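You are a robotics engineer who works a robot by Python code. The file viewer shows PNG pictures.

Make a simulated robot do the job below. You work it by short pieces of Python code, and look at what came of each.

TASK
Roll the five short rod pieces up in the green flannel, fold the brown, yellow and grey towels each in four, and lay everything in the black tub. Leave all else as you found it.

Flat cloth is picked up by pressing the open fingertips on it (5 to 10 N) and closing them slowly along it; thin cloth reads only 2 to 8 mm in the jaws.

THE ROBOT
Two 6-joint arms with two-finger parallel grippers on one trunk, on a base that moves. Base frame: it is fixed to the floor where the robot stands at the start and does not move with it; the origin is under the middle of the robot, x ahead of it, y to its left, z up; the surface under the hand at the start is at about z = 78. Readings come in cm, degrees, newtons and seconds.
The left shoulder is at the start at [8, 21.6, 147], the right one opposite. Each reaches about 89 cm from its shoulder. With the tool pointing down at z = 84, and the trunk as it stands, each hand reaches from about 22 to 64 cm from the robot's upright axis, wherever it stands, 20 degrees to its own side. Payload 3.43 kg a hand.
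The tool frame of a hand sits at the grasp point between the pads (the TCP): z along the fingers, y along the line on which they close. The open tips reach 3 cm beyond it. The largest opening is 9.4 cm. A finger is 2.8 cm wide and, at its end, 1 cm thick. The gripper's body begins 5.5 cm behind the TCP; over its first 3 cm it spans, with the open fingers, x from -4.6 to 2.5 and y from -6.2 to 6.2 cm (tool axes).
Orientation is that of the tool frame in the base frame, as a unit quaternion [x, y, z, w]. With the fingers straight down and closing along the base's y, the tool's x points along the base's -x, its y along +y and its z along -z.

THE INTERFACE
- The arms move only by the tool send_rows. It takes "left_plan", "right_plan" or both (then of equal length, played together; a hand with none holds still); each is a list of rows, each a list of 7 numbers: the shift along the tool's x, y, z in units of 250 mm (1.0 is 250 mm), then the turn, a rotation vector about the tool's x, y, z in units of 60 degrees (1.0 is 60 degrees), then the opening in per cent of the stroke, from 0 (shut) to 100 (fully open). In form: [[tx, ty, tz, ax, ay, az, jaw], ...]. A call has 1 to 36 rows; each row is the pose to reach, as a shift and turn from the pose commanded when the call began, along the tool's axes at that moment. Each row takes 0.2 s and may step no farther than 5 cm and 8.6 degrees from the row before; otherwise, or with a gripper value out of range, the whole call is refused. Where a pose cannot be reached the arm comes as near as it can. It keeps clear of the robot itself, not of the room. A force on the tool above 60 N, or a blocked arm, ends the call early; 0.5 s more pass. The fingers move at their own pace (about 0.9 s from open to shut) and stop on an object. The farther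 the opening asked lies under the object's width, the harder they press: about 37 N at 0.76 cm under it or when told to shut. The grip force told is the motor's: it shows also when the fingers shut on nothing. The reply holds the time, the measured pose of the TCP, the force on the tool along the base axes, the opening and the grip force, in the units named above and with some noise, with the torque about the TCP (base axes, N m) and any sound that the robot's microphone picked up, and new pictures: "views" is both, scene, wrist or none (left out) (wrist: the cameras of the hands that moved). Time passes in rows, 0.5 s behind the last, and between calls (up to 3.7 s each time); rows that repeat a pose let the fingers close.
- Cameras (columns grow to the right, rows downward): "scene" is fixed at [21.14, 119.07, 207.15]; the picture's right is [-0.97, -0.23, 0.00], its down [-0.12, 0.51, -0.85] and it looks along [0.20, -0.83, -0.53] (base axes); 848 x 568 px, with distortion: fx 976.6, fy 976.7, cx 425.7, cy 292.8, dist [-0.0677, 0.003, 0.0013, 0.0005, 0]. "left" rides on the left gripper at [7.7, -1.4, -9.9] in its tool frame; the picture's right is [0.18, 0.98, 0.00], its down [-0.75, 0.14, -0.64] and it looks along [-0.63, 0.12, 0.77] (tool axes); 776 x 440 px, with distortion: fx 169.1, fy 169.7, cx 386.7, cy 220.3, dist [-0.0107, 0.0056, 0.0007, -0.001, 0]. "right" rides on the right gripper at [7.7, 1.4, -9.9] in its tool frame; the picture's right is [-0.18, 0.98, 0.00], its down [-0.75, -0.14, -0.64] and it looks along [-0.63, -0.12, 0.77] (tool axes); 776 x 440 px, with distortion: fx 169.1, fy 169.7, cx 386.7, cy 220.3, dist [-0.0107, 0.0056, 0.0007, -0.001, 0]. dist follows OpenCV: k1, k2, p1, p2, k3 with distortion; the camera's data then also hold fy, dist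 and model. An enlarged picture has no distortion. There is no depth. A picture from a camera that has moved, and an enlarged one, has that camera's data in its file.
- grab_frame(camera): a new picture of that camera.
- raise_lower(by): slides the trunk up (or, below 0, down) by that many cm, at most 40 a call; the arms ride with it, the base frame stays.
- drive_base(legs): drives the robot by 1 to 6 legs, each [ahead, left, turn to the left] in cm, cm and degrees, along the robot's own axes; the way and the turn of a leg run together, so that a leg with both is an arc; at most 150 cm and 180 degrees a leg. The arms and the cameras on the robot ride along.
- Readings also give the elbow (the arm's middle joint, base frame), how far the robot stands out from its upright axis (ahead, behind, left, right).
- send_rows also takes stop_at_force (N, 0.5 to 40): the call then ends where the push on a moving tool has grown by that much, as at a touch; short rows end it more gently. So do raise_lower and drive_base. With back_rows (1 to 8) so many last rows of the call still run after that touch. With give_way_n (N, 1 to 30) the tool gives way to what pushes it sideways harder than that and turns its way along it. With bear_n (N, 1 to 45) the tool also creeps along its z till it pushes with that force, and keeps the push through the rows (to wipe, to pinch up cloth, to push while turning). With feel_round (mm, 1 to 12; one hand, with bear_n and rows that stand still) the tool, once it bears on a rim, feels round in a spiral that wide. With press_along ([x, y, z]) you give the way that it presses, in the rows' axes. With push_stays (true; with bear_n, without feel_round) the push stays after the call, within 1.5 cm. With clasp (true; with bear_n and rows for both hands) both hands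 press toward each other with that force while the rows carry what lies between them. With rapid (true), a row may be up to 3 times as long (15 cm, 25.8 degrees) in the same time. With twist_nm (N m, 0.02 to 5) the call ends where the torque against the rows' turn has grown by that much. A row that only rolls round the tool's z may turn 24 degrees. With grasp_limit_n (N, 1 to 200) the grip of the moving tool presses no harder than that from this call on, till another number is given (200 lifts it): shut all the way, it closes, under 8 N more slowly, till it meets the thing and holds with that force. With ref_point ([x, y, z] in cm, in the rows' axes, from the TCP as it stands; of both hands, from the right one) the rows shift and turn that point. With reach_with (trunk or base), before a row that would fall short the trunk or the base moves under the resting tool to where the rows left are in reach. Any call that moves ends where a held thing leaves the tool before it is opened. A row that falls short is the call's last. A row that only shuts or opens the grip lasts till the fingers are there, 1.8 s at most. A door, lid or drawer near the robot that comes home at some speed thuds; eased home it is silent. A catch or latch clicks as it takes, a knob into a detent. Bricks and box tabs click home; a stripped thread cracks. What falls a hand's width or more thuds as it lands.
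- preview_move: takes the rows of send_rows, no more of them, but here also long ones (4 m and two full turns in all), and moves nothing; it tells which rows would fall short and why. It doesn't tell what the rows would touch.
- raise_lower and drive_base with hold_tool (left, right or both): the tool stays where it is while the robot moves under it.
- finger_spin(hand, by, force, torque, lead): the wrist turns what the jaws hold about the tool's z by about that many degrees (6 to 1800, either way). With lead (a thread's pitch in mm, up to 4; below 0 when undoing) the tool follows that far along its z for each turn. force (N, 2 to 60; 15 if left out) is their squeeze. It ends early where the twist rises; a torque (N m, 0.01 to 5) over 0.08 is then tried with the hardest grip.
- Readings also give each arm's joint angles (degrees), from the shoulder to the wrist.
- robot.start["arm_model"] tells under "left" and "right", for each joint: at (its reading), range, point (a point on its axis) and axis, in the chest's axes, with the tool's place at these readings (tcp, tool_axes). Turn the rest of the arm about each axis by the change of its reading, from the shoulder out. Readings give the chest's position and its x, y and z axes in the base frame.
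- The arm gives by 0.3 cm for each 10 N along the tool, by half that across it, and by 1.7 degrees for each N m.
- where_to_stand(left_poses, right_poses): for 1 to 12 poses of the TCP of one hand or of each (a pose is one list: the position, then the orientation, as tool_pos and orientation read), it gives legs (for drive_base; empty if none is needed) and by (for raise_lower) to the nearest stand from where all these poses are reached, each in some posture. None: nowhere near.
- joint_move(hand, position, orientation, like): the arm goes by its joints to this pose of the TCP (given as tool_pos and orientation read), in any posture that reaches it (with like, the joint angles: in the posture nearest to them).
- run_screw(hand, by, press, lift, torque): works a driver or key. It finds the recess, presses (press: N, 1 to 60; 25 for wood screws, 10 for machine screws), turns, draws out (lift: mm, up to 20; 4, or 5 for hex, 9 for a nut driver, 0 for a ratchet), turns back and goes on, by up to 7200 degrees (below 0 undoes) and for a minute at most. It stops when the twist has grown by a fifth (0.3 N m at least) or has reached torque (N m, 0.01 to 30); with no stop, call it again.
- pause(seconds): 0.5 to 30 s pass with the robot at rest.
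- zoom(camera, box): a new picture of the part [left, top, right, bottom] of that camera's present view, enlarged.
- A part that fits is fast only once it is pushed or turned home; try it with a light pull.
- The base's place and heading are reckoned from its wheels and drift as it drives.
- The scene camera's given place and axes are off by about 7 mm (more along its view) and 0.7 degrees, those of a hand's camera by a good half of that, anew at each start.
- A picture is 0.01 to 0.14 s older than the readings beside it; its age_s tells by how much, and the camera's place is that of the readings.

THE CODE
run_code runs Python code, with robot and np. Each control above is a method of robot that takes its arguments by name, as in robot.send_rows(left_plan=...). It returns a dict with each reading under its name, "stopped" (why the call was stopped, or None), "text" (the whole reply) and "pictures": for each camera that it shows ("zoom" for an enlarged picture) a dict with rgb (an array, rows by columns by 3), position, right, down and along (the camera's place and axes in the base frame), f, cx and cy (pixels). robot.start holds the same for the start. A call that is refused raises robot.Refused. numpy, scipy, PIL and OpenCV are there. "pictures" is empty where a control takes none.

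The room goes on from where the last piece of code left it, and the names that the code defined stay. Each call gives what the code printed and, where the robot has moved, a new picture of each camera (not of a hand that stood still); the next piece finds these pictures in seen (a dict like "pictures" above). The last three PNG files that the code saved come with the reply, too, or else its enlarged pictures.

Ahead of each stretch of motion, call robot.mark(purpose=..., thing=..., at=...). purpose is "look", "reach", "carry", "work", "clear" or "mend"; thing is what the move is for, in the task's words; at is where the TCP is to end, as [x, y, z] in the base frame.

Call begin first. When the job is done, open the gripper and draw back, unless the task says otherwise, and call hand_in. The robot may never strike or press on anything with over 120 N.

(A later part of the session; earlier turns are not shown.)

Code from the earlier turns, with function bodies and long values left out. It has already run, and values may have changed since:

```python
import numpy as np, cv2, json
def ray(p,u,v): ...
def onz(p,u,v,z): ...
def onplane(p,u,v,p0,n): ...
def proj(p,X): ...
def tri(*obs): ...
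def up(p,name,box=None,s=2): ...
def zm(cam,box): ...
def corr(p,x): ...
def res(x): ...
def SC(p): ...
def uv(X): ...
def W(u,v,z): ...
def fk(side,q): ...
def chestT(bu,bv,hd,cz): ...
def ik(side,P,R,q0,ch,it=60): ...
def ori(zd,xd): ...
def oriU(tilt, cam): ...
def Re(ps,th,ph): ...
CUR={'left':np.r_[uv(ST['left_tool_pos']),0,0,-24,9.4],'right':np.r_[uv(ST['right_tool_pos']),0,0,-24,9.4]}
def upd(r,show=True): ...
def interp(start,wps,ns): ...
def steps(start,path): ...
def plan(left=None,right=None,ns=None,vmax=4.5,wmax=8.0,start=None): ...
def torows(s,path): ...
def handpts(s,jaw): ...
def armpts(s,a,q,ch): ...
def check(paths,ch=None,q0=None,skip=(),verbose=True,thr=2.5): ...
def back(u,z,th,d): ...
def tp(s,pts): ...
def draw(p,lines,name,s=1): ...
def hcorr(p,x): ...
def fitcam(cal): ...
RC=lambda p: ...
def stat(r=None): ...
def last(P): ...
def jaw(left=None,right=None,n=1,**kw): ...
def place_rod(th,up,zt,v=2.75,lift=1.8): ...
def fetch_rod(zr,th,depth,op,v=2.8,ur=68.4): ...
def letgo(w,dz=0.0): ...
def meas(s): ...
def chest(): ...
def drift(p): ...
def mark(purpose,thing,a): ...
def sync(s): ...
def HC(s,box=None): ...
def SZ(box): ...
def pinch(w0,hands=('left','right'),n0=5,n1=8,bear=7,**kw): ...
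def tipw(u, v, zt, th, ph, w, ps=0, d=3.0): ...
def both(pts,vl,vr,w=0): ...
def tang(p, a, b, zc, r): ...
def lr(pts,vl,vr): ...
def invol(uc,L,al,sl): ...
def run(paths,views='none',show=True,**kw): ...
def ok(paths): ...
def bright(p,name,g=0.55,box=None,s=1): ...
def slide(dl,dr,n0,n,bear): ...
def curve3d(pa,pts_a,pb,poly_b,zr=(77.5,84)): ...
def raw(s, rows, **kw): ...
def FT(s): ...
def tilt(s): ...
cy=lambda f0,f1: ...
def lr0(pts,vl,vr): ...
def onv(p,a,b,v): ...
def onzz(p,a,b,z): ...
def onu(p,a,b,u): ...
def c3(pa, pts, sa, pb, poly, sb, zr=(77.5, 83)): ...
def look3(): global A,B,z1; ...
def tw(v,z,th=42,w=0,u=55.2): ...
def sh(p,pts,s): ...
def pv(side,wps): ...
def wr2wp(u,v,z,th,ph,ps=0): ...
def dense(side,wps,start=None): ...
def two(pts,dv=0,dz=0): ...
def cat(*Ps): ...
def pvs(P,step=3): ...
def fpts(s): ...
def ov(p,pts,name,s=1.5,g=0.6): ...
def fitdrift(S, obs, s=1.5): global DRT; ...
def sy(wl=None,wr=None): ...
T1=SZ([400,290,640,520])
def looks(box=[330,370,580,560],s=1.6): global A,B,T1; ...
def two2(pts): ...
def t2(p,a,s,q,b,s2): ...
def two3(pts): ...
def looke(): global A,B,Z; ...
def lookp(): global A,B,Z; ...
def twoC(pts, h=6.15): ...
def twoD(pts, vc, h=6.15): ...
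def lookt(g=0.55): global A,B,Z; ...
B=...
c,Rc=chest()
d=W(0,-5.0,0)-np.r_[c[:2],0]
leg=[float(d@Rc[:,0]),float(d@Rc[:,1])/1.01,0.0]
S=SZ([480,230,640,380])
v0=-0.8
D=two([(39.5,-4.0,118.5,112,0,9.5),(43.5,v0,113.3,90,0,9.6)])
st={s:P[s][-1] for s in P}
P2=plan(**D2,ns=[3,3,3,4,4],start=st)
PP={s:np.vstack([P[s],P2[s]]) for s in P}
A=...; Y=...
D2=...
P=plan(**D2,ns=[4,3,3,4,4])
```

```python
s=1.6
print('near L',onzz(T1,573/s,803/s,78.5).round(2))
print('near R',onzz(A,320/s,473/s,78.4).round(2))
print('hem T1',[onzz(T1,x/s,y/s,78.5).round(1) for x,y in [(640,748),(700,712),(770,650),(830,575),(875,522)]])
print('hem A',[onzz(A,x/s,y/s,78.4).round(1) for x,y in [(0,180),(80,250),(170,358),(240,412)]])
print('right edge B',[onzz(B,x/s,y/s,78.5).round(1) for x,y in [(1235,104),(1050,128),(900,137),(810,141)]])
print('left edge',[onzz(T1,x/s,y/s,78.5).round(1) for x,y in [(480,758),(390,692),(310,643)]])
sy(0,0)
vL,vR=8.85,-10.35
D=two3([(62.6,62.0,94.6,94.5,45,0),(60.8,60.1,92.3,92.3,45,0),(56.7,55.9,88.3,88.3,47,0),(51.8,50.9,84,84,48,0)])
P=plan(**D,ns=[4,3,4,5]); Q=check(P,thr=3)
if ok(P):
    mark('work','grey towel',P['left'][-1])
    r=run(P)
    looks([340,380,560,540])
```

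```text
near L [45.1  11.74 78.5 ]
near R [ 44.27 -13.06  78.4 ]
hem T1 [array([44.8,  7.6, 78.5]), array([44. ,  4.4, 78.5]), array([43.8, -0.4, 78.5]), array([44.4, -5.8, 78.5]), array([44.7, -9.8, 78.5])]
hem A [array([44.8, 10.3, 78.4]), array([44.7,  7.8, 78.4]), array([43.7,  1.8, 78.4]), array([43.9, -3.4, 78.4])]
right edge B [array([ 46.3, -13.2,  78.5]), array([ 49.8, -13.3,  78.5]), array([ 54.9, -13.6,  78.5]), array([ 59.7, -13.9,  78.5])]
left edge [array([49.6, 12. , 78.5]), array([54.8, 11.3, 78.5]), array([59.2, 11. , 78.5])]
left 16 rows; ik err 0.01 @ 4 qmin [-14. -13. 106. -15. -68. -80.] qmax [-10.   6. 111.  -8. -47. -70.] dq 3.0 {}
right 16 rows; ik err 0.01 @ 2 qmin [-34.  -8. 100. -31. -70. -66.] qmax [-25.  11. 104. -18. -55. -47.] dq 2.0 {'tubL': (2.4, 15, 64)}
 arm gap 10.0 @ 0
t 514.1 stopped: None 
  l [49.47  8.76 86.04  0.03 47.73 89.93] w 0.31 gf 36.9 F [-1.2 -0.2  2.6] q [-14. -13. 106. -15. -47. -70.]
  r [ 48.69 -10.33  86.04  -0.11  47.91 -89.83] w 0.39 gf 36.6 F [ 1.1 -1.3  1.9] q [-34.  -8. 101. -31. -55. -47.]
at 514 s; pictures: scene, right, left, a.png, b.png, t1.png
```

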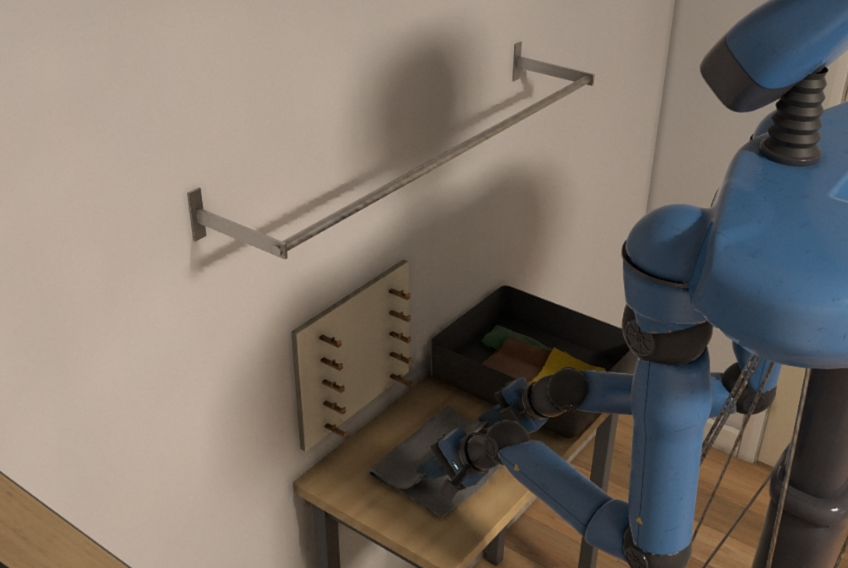

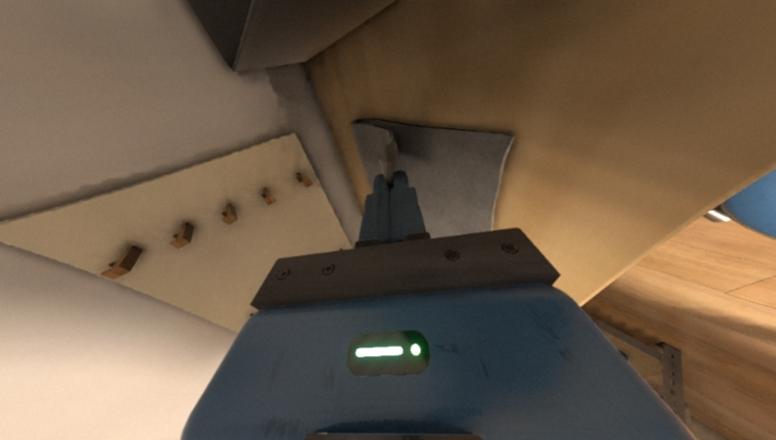

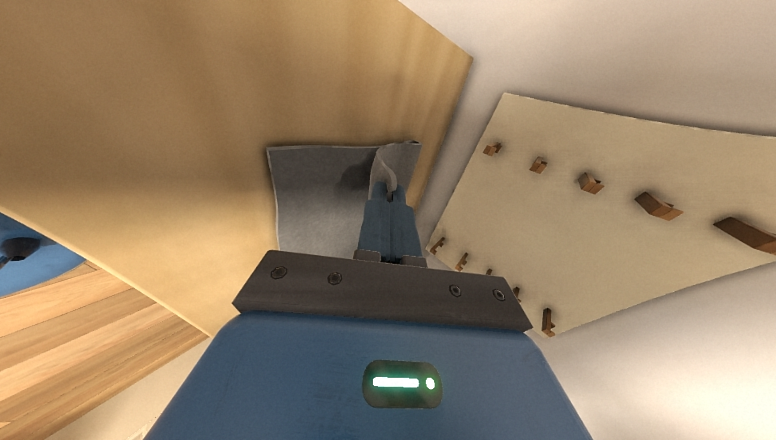

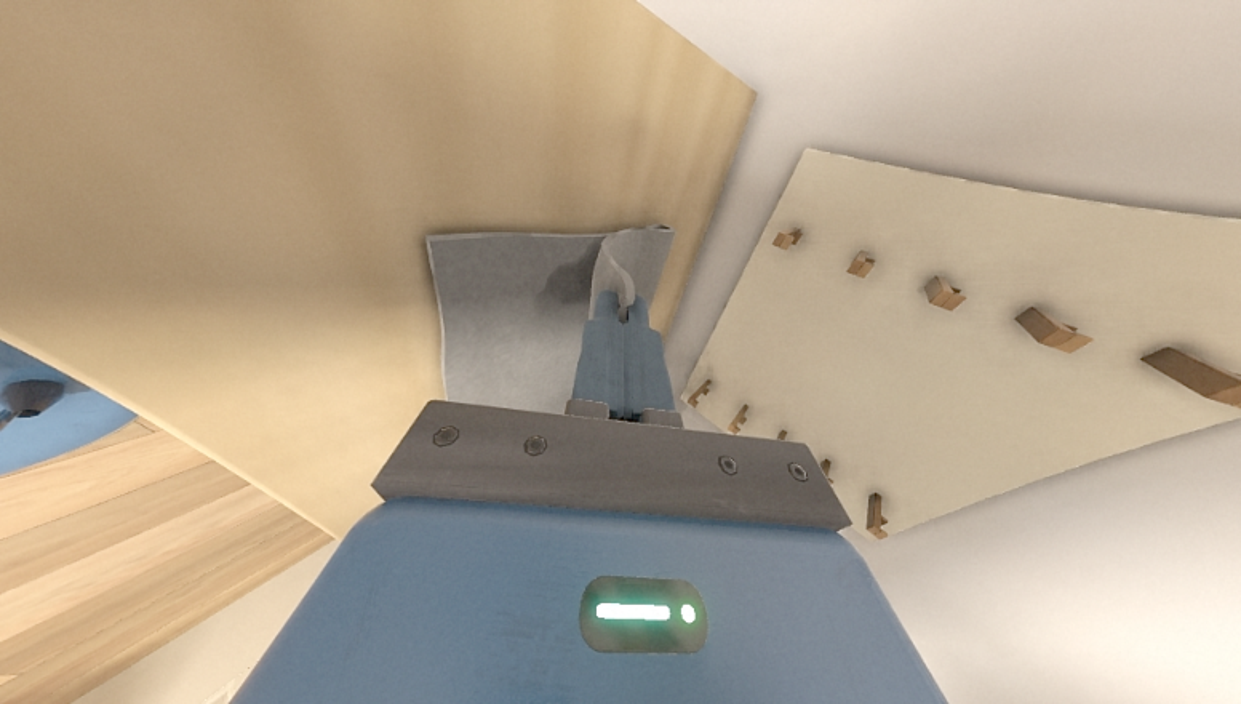

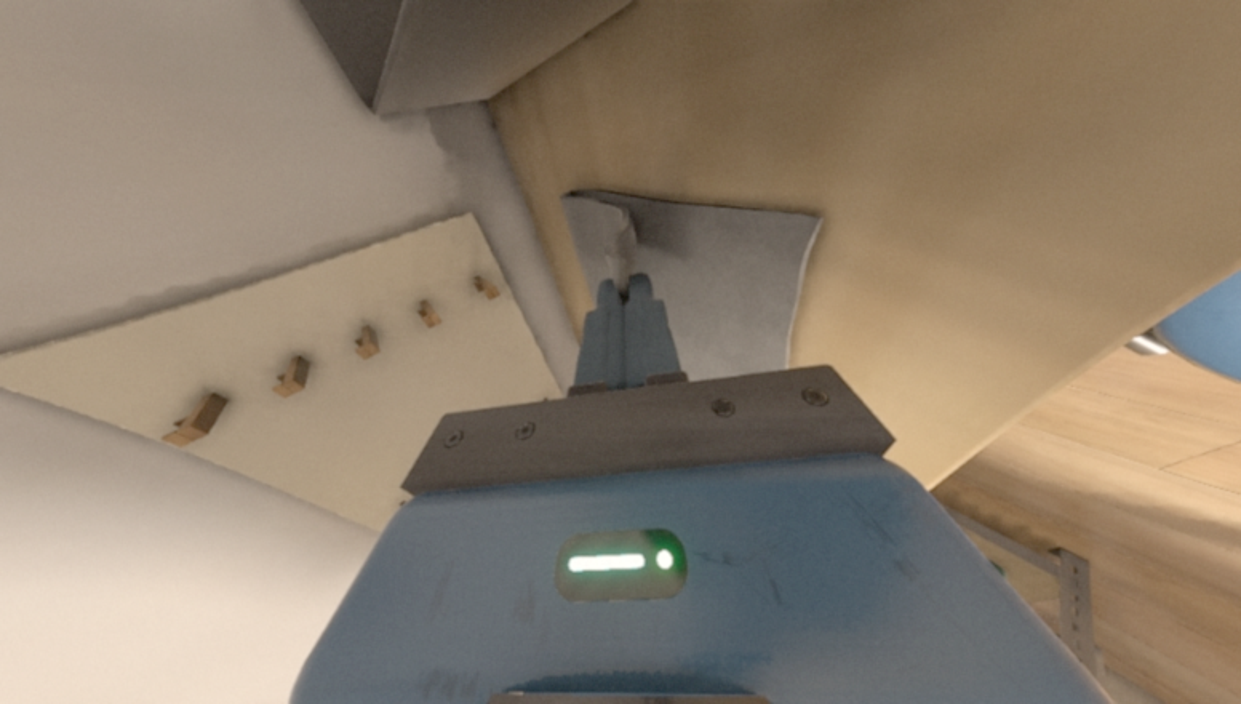

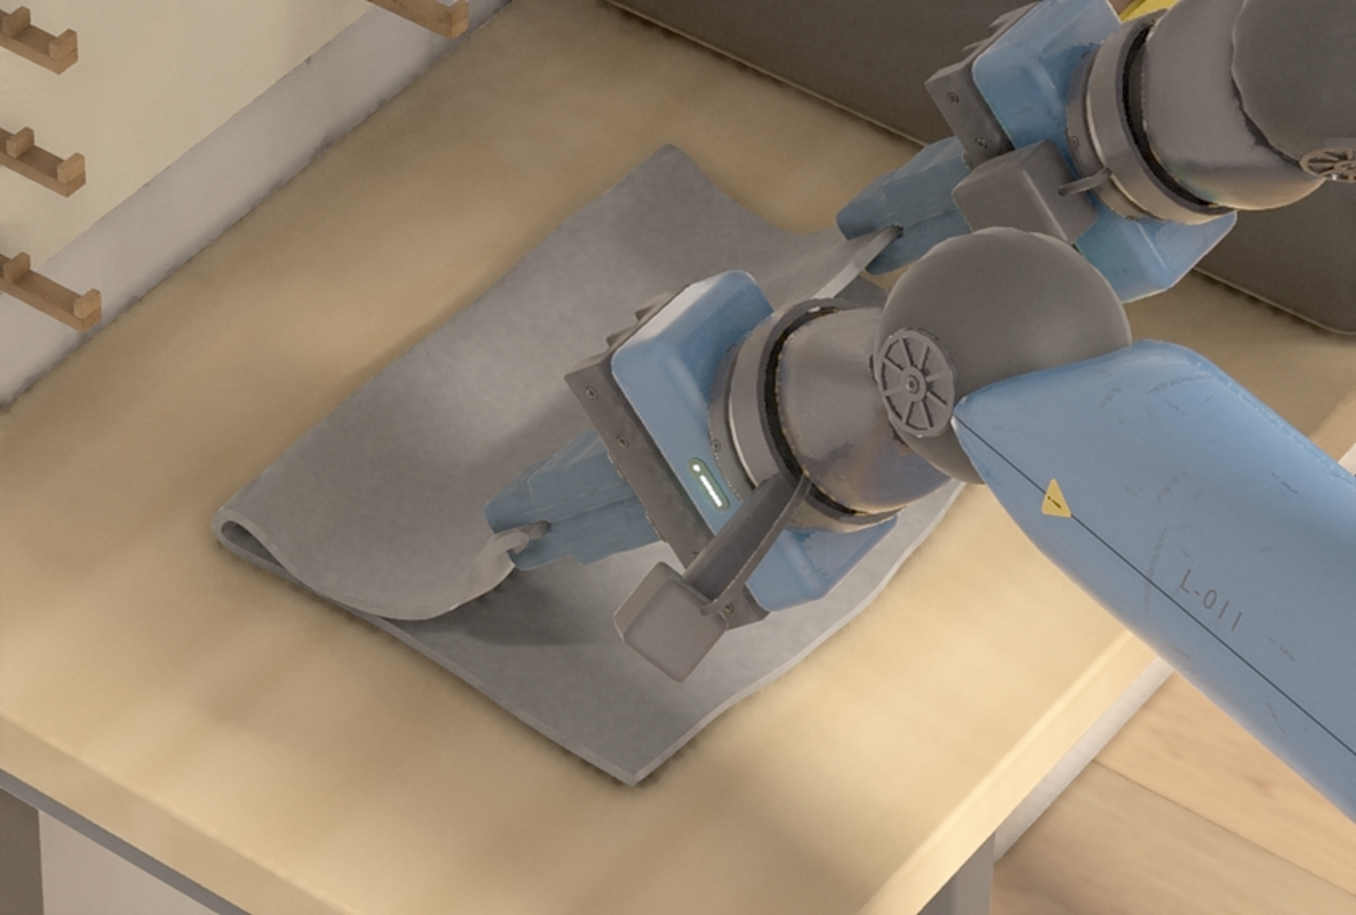

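```python
sy(0,0)
D=dict(left=[tipw(48.8,9.1,81.5,47,90,0),tipw(47.0,9.2,80.2,47,90,0)],right=[tipw(48.1,-10.25,81.5,44,-90,0,-3),tipw(46.3,-10.2,80.2,43,-90,0,-4)])
P=plan(**D,ns=[4,4]); check(P,thr=3)
if ok(P):
    r=run(P); looks([350,390,540,530])
```

```text
left 8 rows; ik err 0.01 @ 5 qmin [-16. -20. 105. -18. -47. -70.] qmax [-14. -14. 106. -15. -41. -65.] dq 1.0 {'table': (1.5, 7, 31)}
right 8 rows; ik err 0.01 @ 4 qmin [-40. -10.  99. -33. -59. -46.] qmax [-35.  -8. 101. -31. -55. -37.] dq 2.0 {'table': (1.5, 7, 1), 'tubL': (1.5, 5, 64), 'tubN': (1.4, 5, 64)}
 arm gap 9.1 @ 7
t 516.0 stopped: None 
  l [44.82  9.19 82.22 -0.26 47.53 89.53] w 0.31 gf 36.5 F [-0.8 -1.8  1.9] q [-16. -20. 104. -19. -40. -64.]
  r [ 44.22 -10.06  82.34  -4.27  43.12 -90.51] w 0.39 gf 36.7 F [0.5 0.2 0.1] q [-40. -10.  99. -33. -60. -37.]
at 516 s; pictures: scene, right, left, a.png, b.png, t1.png
```

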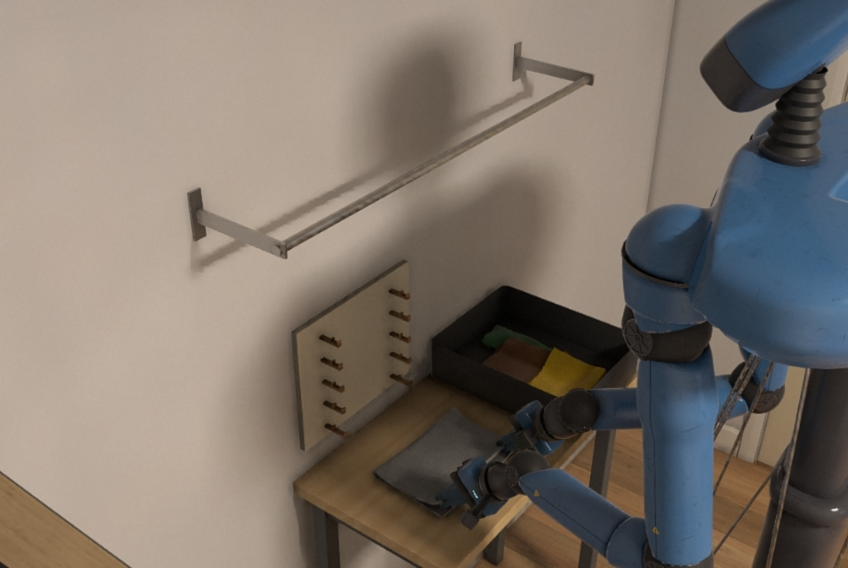

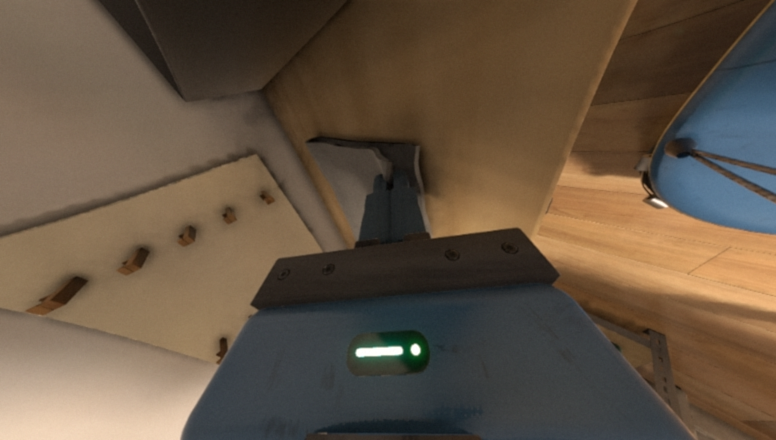

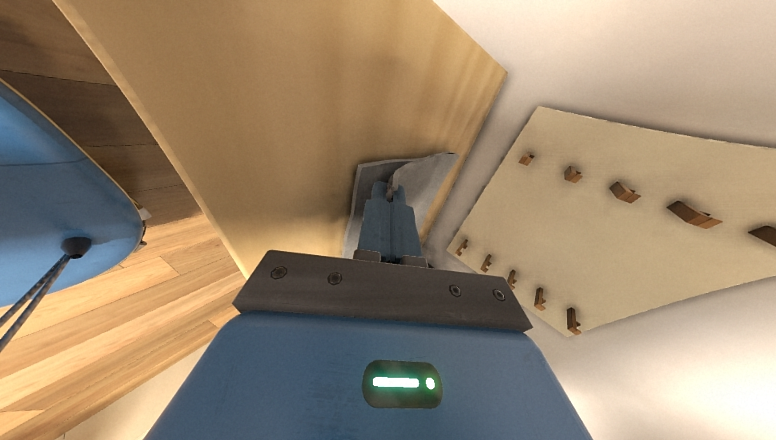

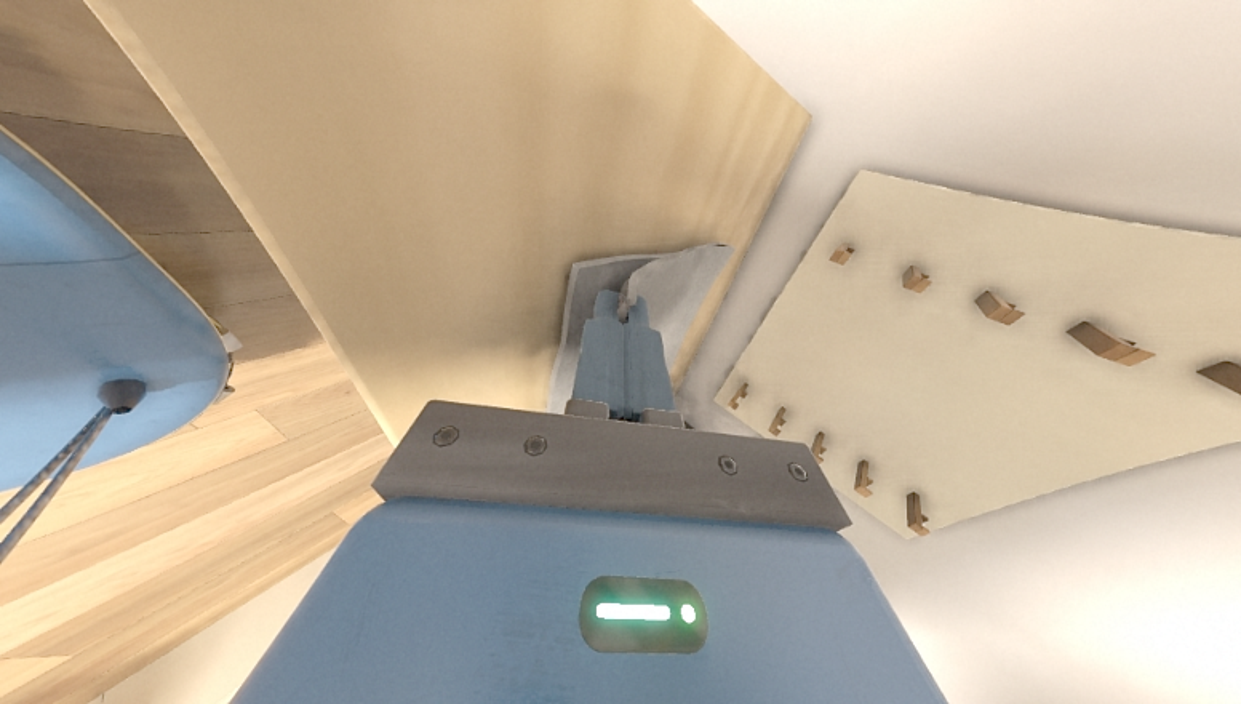

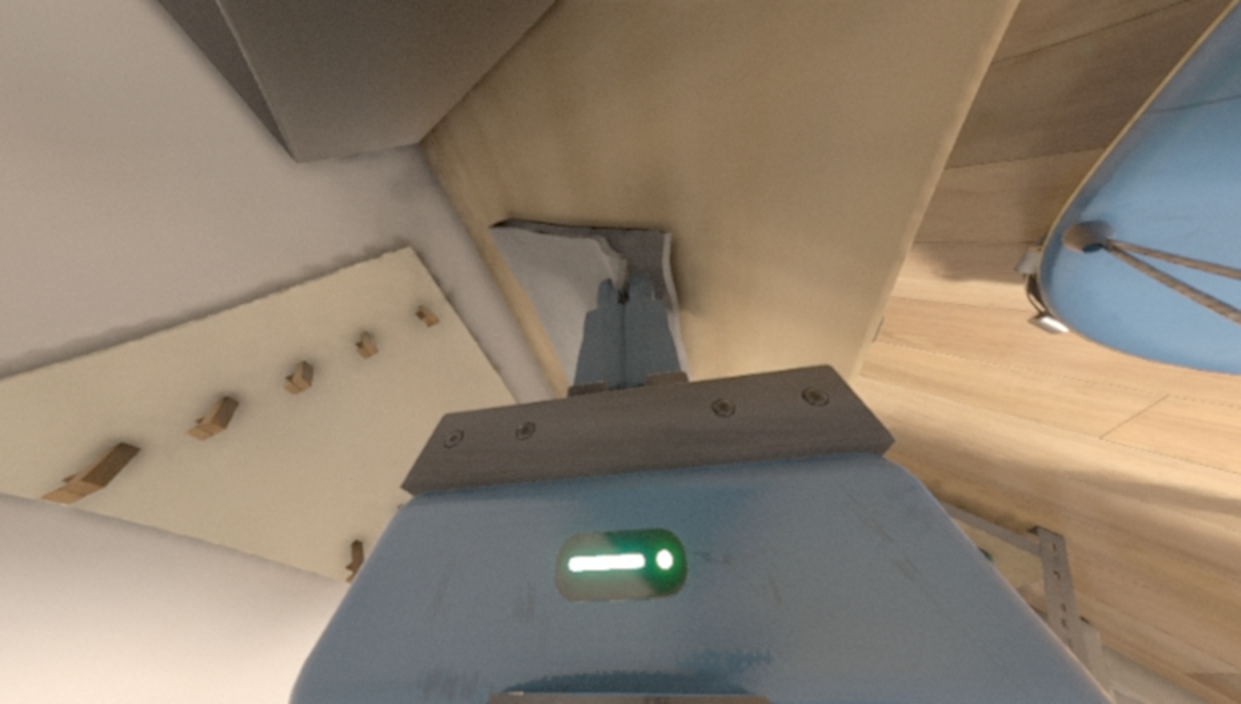

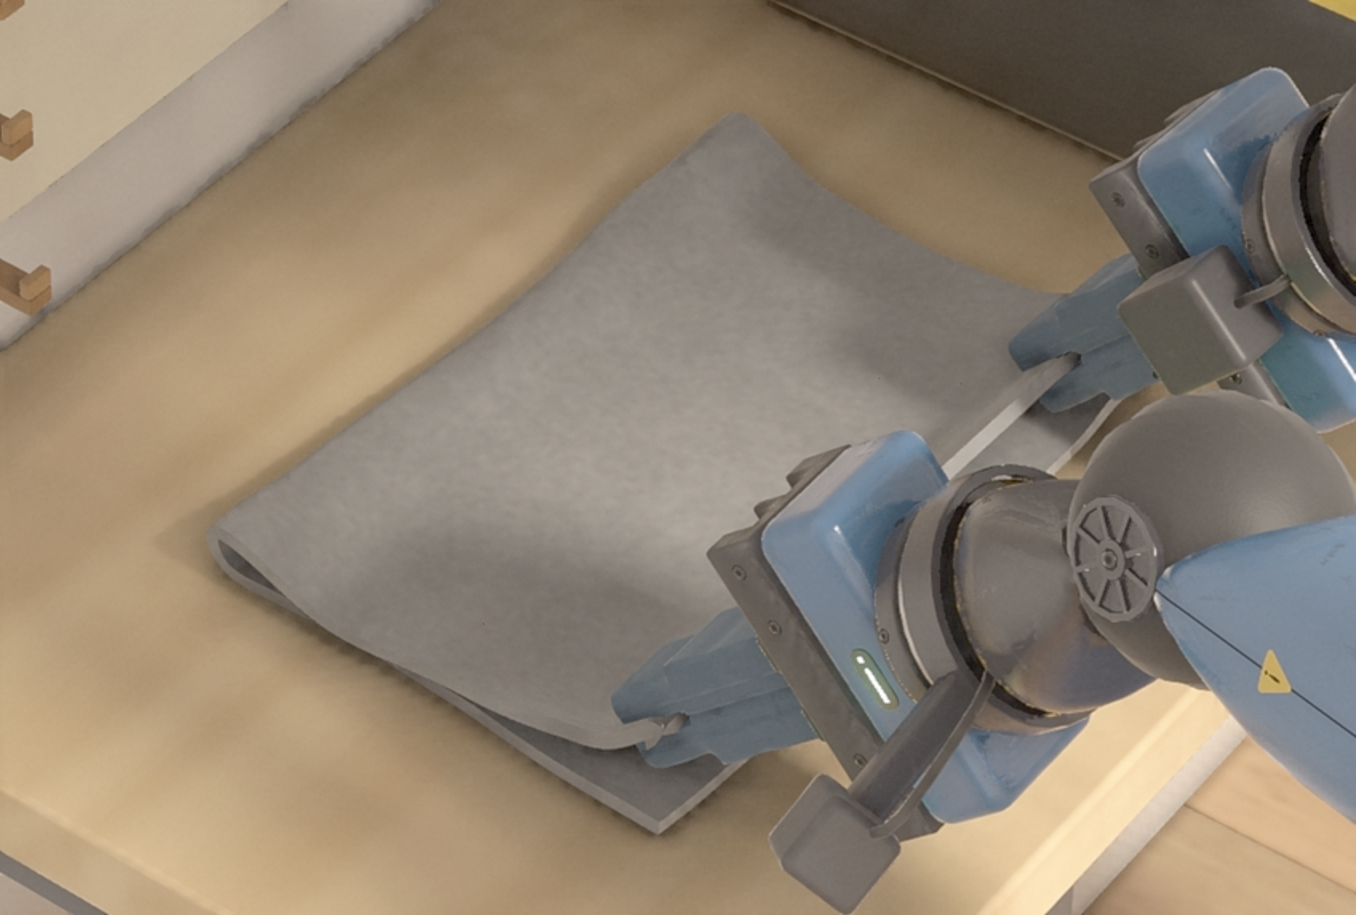

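```python
sy(0.35,0.4)
L=[tipw(47.0,9.2,80.3,47,90,1.7),tipw(46.8,9.2,80.3,47,90,1.8),tipw(43.6,9.2,80.5,47,90,1.8),tipw(44.0,12,84.5,33,90,3)]
R=[tipw(46.3,-10.2,80.3,43,-90,1.7,-4),tipw(46.1,-10.2,80.3,43,-90,1.8,-4),tipw(42.9,-10.0,80.5,43,-90,1.8,-4),tipw(44,-7.5,84.5,28,-68,4,-3)]
P=plan(left=L,right=R,ns=[2,2,4,5]); check(P,thr=3)
if ok(P):
    mark('clear','grey towel',P['right'][-1])
    r=run(P)
    A=HC('left',[300,110,520,280]); bright(A,'/tmp/a.png',s=1.5,g=0.6)
    B=HC('right',[270,90,490,260]); bright(B,'/tmp/b.png',s=1.5,g=0.5)
    T1=SZ([350,390,540,530]); bright(T1,'/tmp/t1.png',g=0.6,s=1.6)
```

```text
left 13 rows; ik err 0.01 @ 4 qmin [-19. -25. 105. -22. -67. -81.] qmax [ -9. -19. 119.  -5. -40. -60.] dq 8.0 {'table': (0.9, 1, 31)}
right 13 rows; ik err 0.01 @ 4 qmin [-45. -14.  99. -35. -82. -37.] qmax [-40.  -5. 108. -19. -59. -26.] dq 6.0 {'table': (1.0, 1, 1), 'tubL': (1.6, 0, 64), 'tubN': (1.5, 0, 64)}
 arm gap 8.9 @ 7
t 524.1 stopped: None 
  l [42.39 12.02 87.09  0.32 32.79 90.61] w 3.02 gf 0.0 F [-1.  -1.2  0.9] q [ -9. -19. 119.  -5. -67. -81.]
  r [ 42.6   -7.5   87.23  -2.76  28.19 -67.56] w 4.11 gf 0.1 F [ 0.3 -0.3  0.5] q [-40.  -5. 108. -19. -82. -26.]
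at 524 s; pictures: scene, right, left, a.png, b.png, t1.png
```

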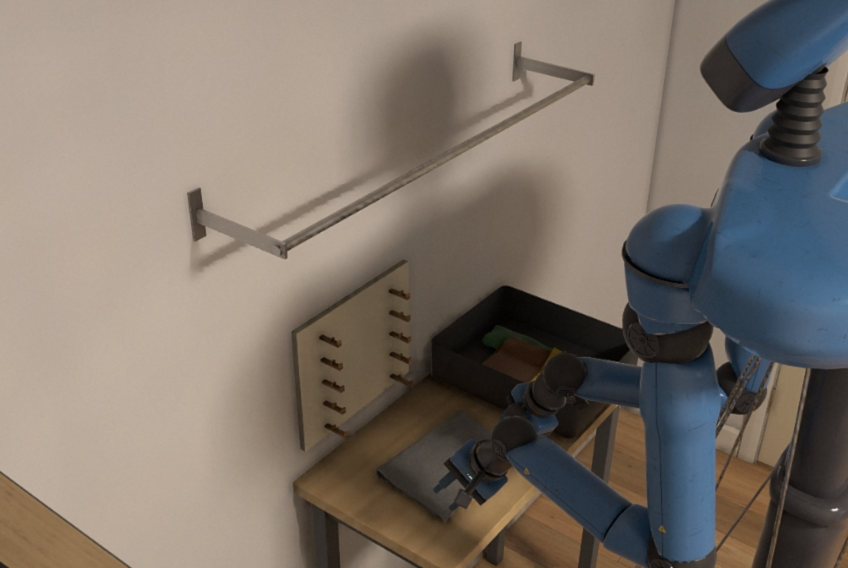

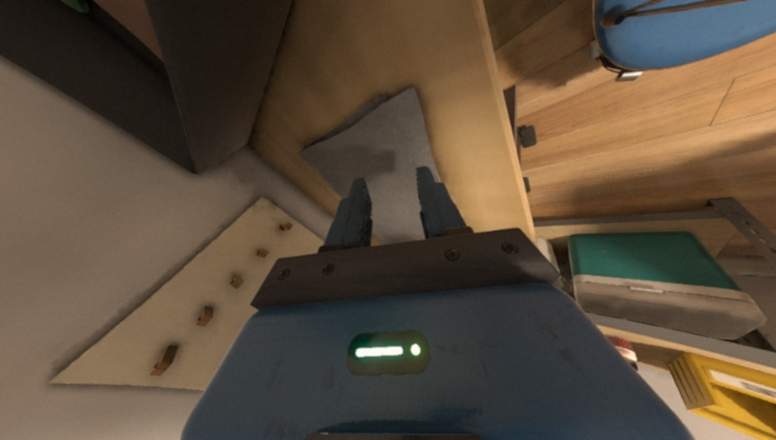

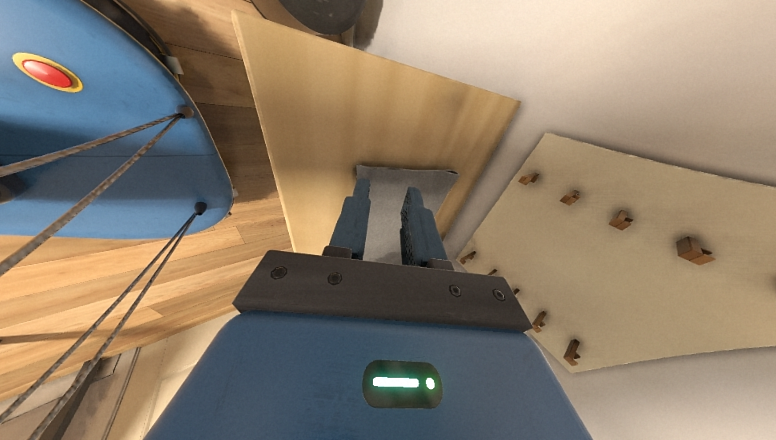

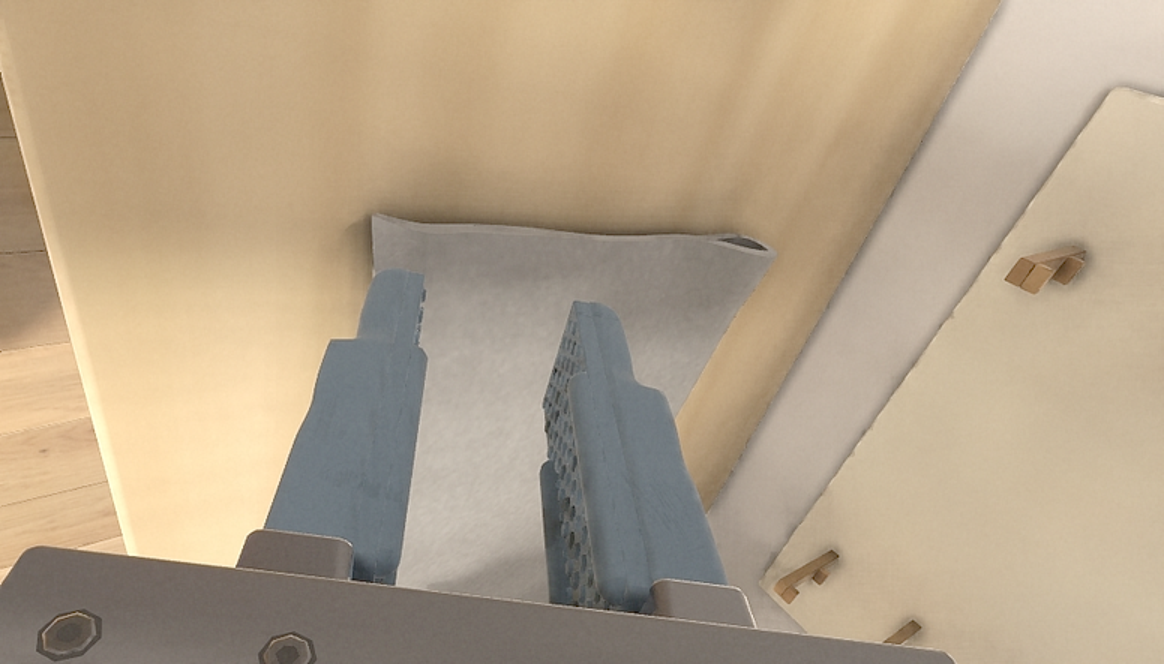

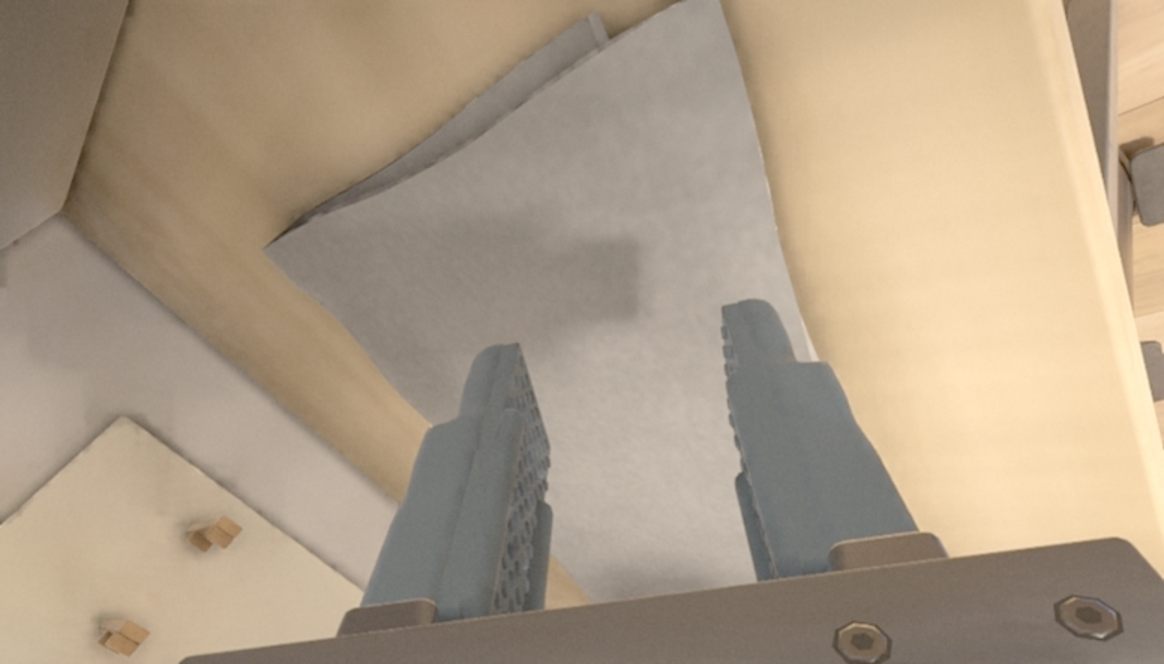

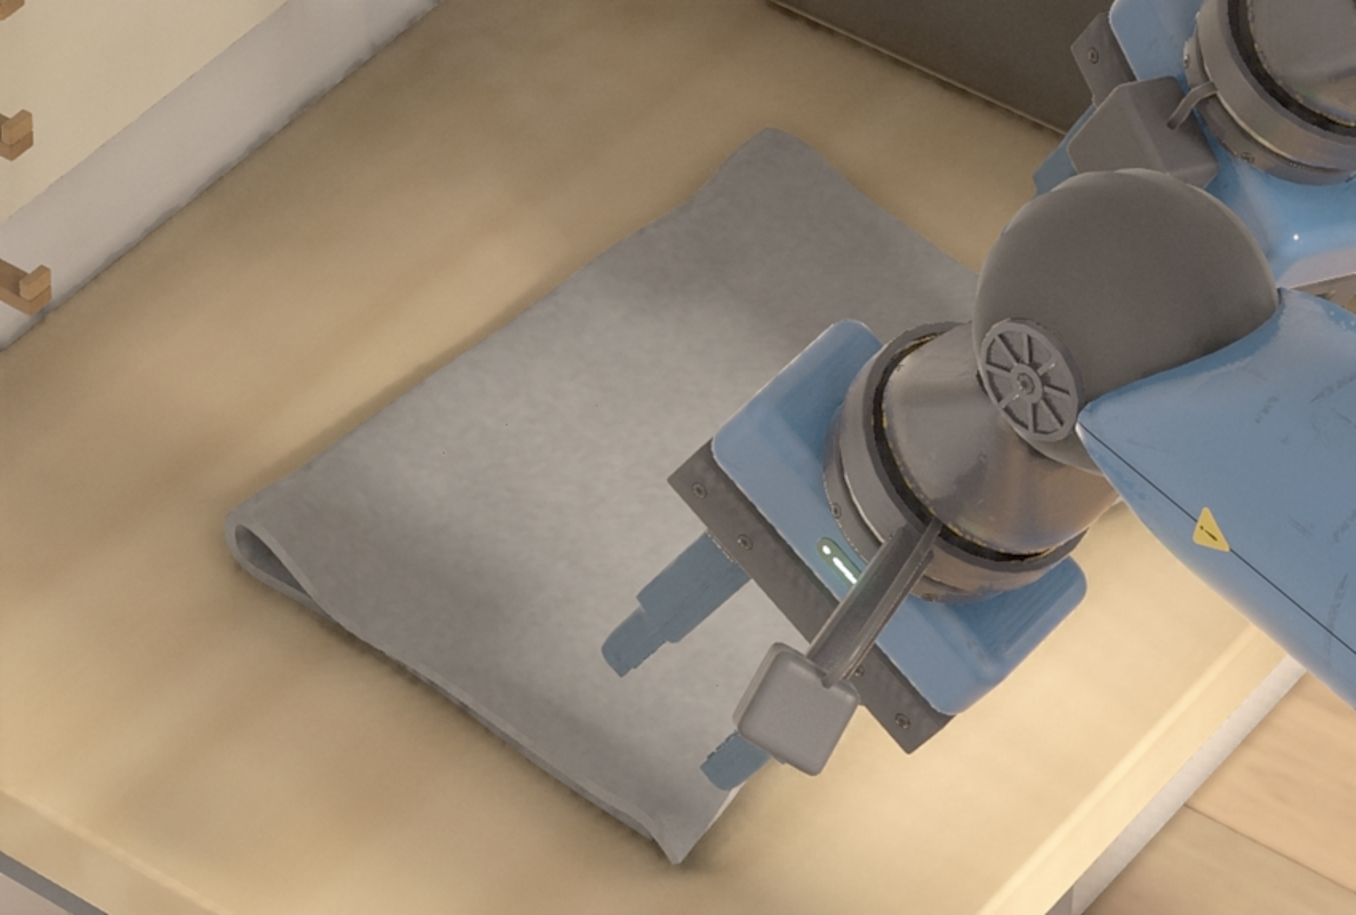

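```python
B2=HC('right',[340,60,480,190]); bright(B2,'/tmp/b.png',s=1.4,g=0.5)
print('top L',t2(T1,(677,860),1.6,A,(374,215),1.5))
print('bot R',onzz(B,595/1.5,16/1.5,78.4).round(2),'top R',onzz(B,715/1.5,-5/1.5,78.7).round(2))
print('hem',[onzz(B,x/1.5,y/1.5,78.8).round(1) for x,y in [(740,70),(767,185),(790,280),(815,360)]])
print('fold L',t2(T1,(228,530),1.6,A,(775,254),1.5),'fold R',t2(T1,(768,129),1.6,B,(264,248),1.5))
print('fold mid',[onzz(T1,x/1.6,y/1.6,79.4).round(1) for x,y in [(400,398),(540,305),(680,210)]])
```

```text
top L (array([44.43, 11.8 , 77.53]), [0.03, 0.03])
bot R [ 44.19 -13.03  78.4 ] top R [ 41.49 -11.92  78.7 ]
hem [array([ 41.7, -10.5,  78.8]), array([42.3, -8. , 78.8]), array([42.9, -5.5, 78.8]), array([43.4, -2.8, 78.8])]
fold L (array([61.53, 10.48, 79.89]), [0.44, 0.44]) fold R (array([ 60.02, -14.47,  79.3 ]), [0.06, 0.06])
fold mid [array([61.2,  3. , 79.4]), array([60.5, -3. , 79.4]), array([59.7, -9.3, 79.4])]
at 524 s; pictures: b.png
```

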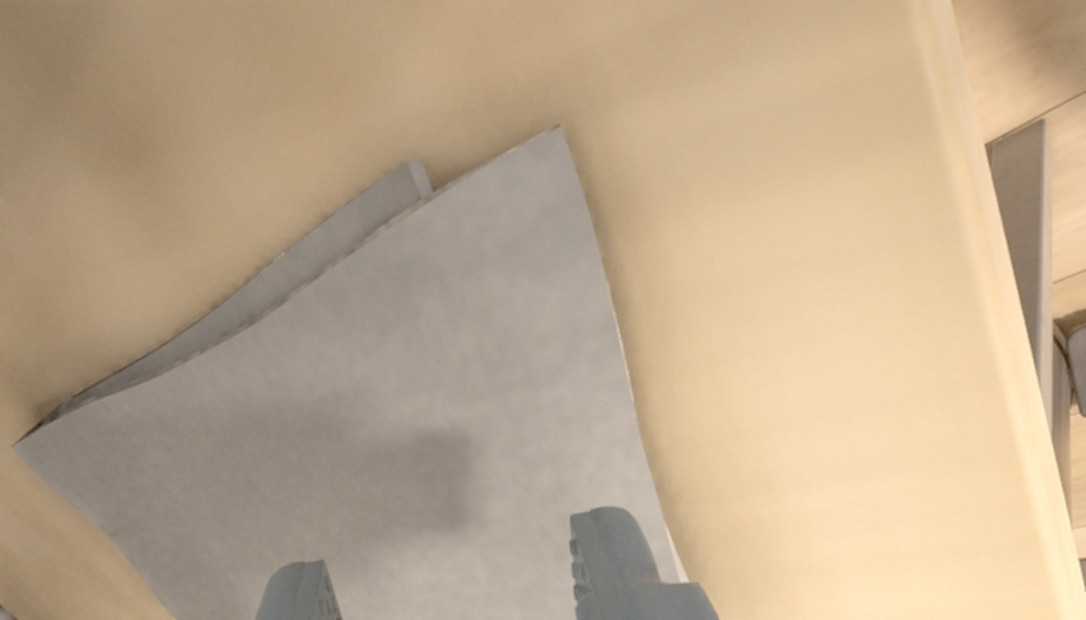

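```python
sy(3,4.1)
L=[tipw(49.5,15.3,85.5,12,90,5.2),tipw(49.5,15.3,85.5,12,90,5.2)]
R=[tipw(52.1,-1.3,81.3,0,0,9.4),tipw(52.1,-1.3,79.9,0,0,9.4)]
P=plan(left=L,right=R,ns=[11,2]); check(P,thr=2)
if ok(P):
    mark('reach','grey towel',P['right'][-1])
    r=run(P)
    sy(5.2,9.4); CUR['right'][3:6]=[0,0,0]
    P=plan(right=[tipw(52.1,-1.3,78.5,0,0,9.4)],ns=[5])
    r=run(P,stop_at_force=5)
    B=HC('right'); bright(B,'/tmp/b.png',s=1.6,g=0.5)
```

```text
left 16 rows; ik err 0.01 @ 1 qmin [ -9. -19. 106.  -5. -96. -90.] qmax [ -0.   2. 119.  -0. -68. -81.] dq 3.0 {}
right 16 rows; ik err 0.01 @ 13 qmin [-39.  -5.  63. -18. -94. -26.] qmax [-31.  27. 108.   0. -82.  31.] dq 6.0 {'table': (1.9, 15, 0)}
 arm gap 5.8 @ 14
t 527.8 stopped: None 
  l [48.95 15.33 88.41 -0.16 11.98 89.66] w 5.23 gf 0.1 F [-1.7 -1.2  1.4] q [ -0.   2. 106.   0. -96. -90.]
  r [52.11 -1.26 82.82  0.07 -0.42  0.05] w 9.41 gf 0.0 F [ 0.8 -0.1  0.3] q [-31.  27.  62.   0. -90.  31.]
t 529.5 stopped: stopped in row 5 (right hand): the force on the tool changed by as much as was asked; the commanded pose now lies on the row's line, as far along as the tool got 
  l [48.91 15.32 88.42 -0.24 11.98 89.59] w 5.23 gf 0.1 F [-1.6 -1.4  1.7] q [ -0.   2. 106.   0. -96. -90.]
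  r [52.11 -1.29 81.82 -0.   -0.02 -0.02] w 9.41 gf 0.0 F [0.3 0.3 2.8] q [-31.  27.  60.   0. -87.  31.]
at 530 s; pictures: scene, right, left, b.png
```

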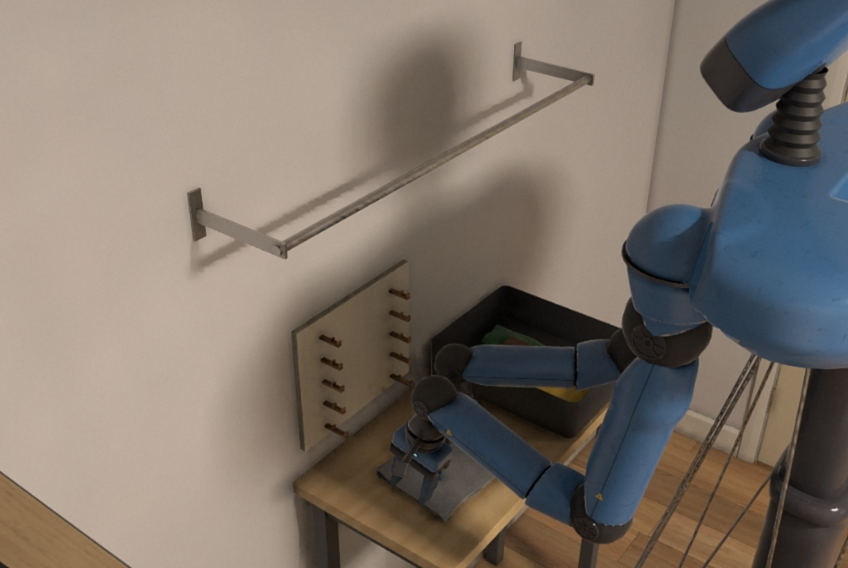

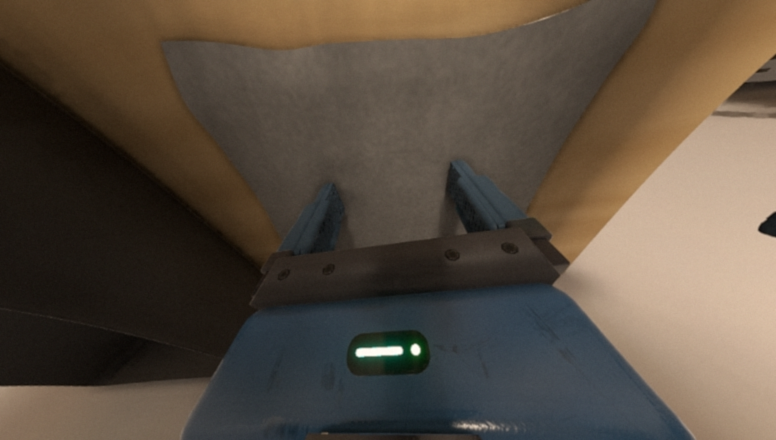

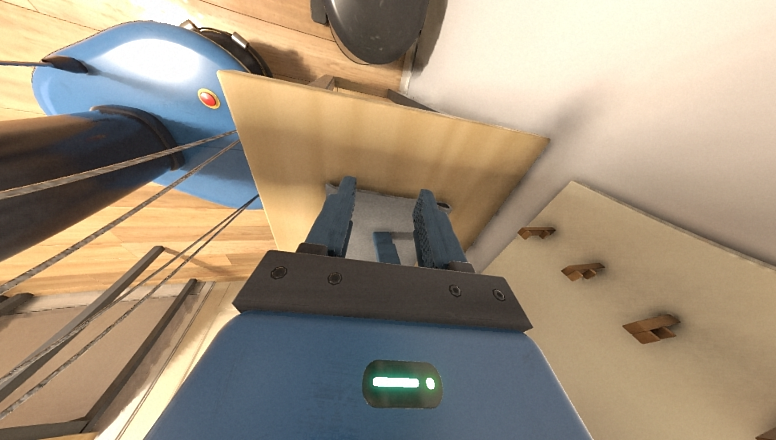

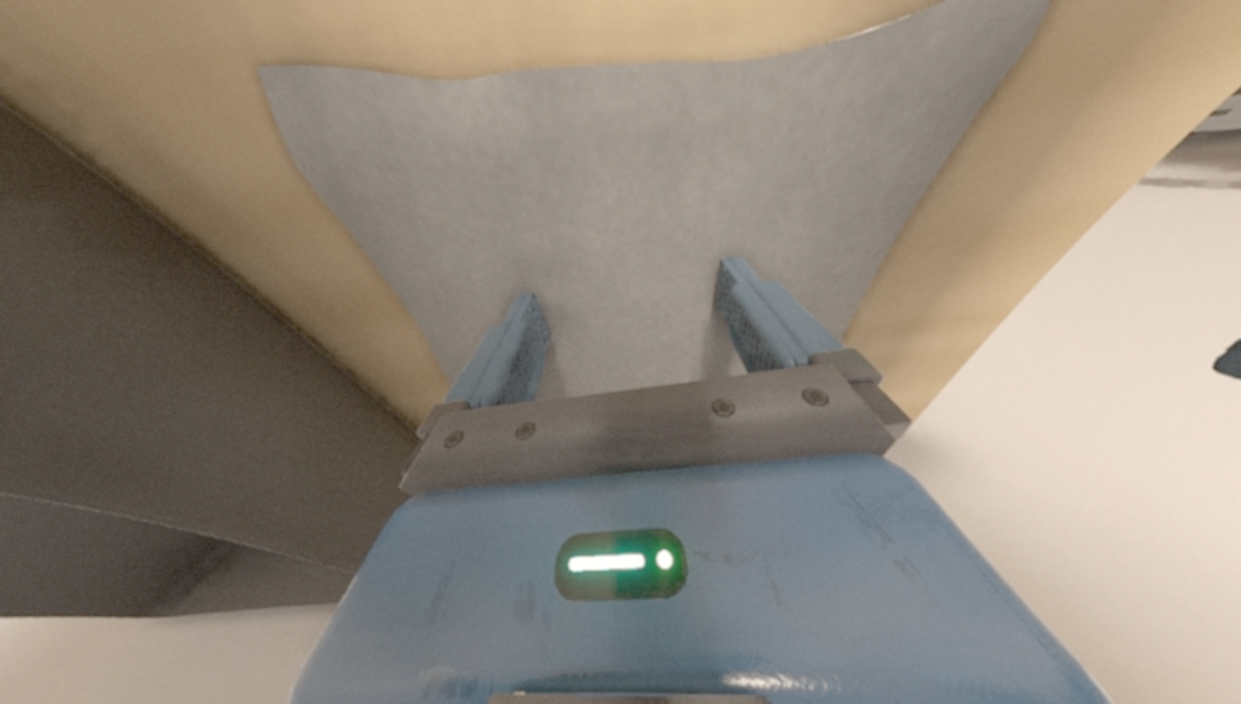

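```python
sy(5.2,9.4); CUR['right'][3:6]=[0,0,0]
z0=CUR['right'][2]
P=plan(right=[[52.1,-1.3,z0,0,0,0,9.4],[53.0,-2.0,z0,0,0,-99,9.4]],ns=[2,21]); check(P,thr=0)
if ok(P):
    mark('work','grey towel',P['right'][-1])
    r=run(P,bear_n=6); looks([350,390,540,530])
```

```text
right 23 rows; ik err 0.01 @ 1 qmin [-31.  27.  59.   0. -87. -69.] qmax [-30.  28.  60.   0. -87.  31.] dq 7.0 {}
 arm gap 6.1 @ 9
t 534.4 stopped: None 
  l [48.88 15.33 88.44 -0.25 11.98 89.58] w 5.23 gf 0.1 F [-1.7 -1.4  1.7] q [ -0.   2. 106.   0. -96. -90.]
  r [ 52.98  -1.92  81.69   0.     0.05 -98.7 ] w 9.39 gf 0.1 F [ 1.8 -0.4  5.9] q [-30.  28.  58.   0. -86. -69.]
at 534 s; pictures: scene, right, a.png, b.png, t1.png
```

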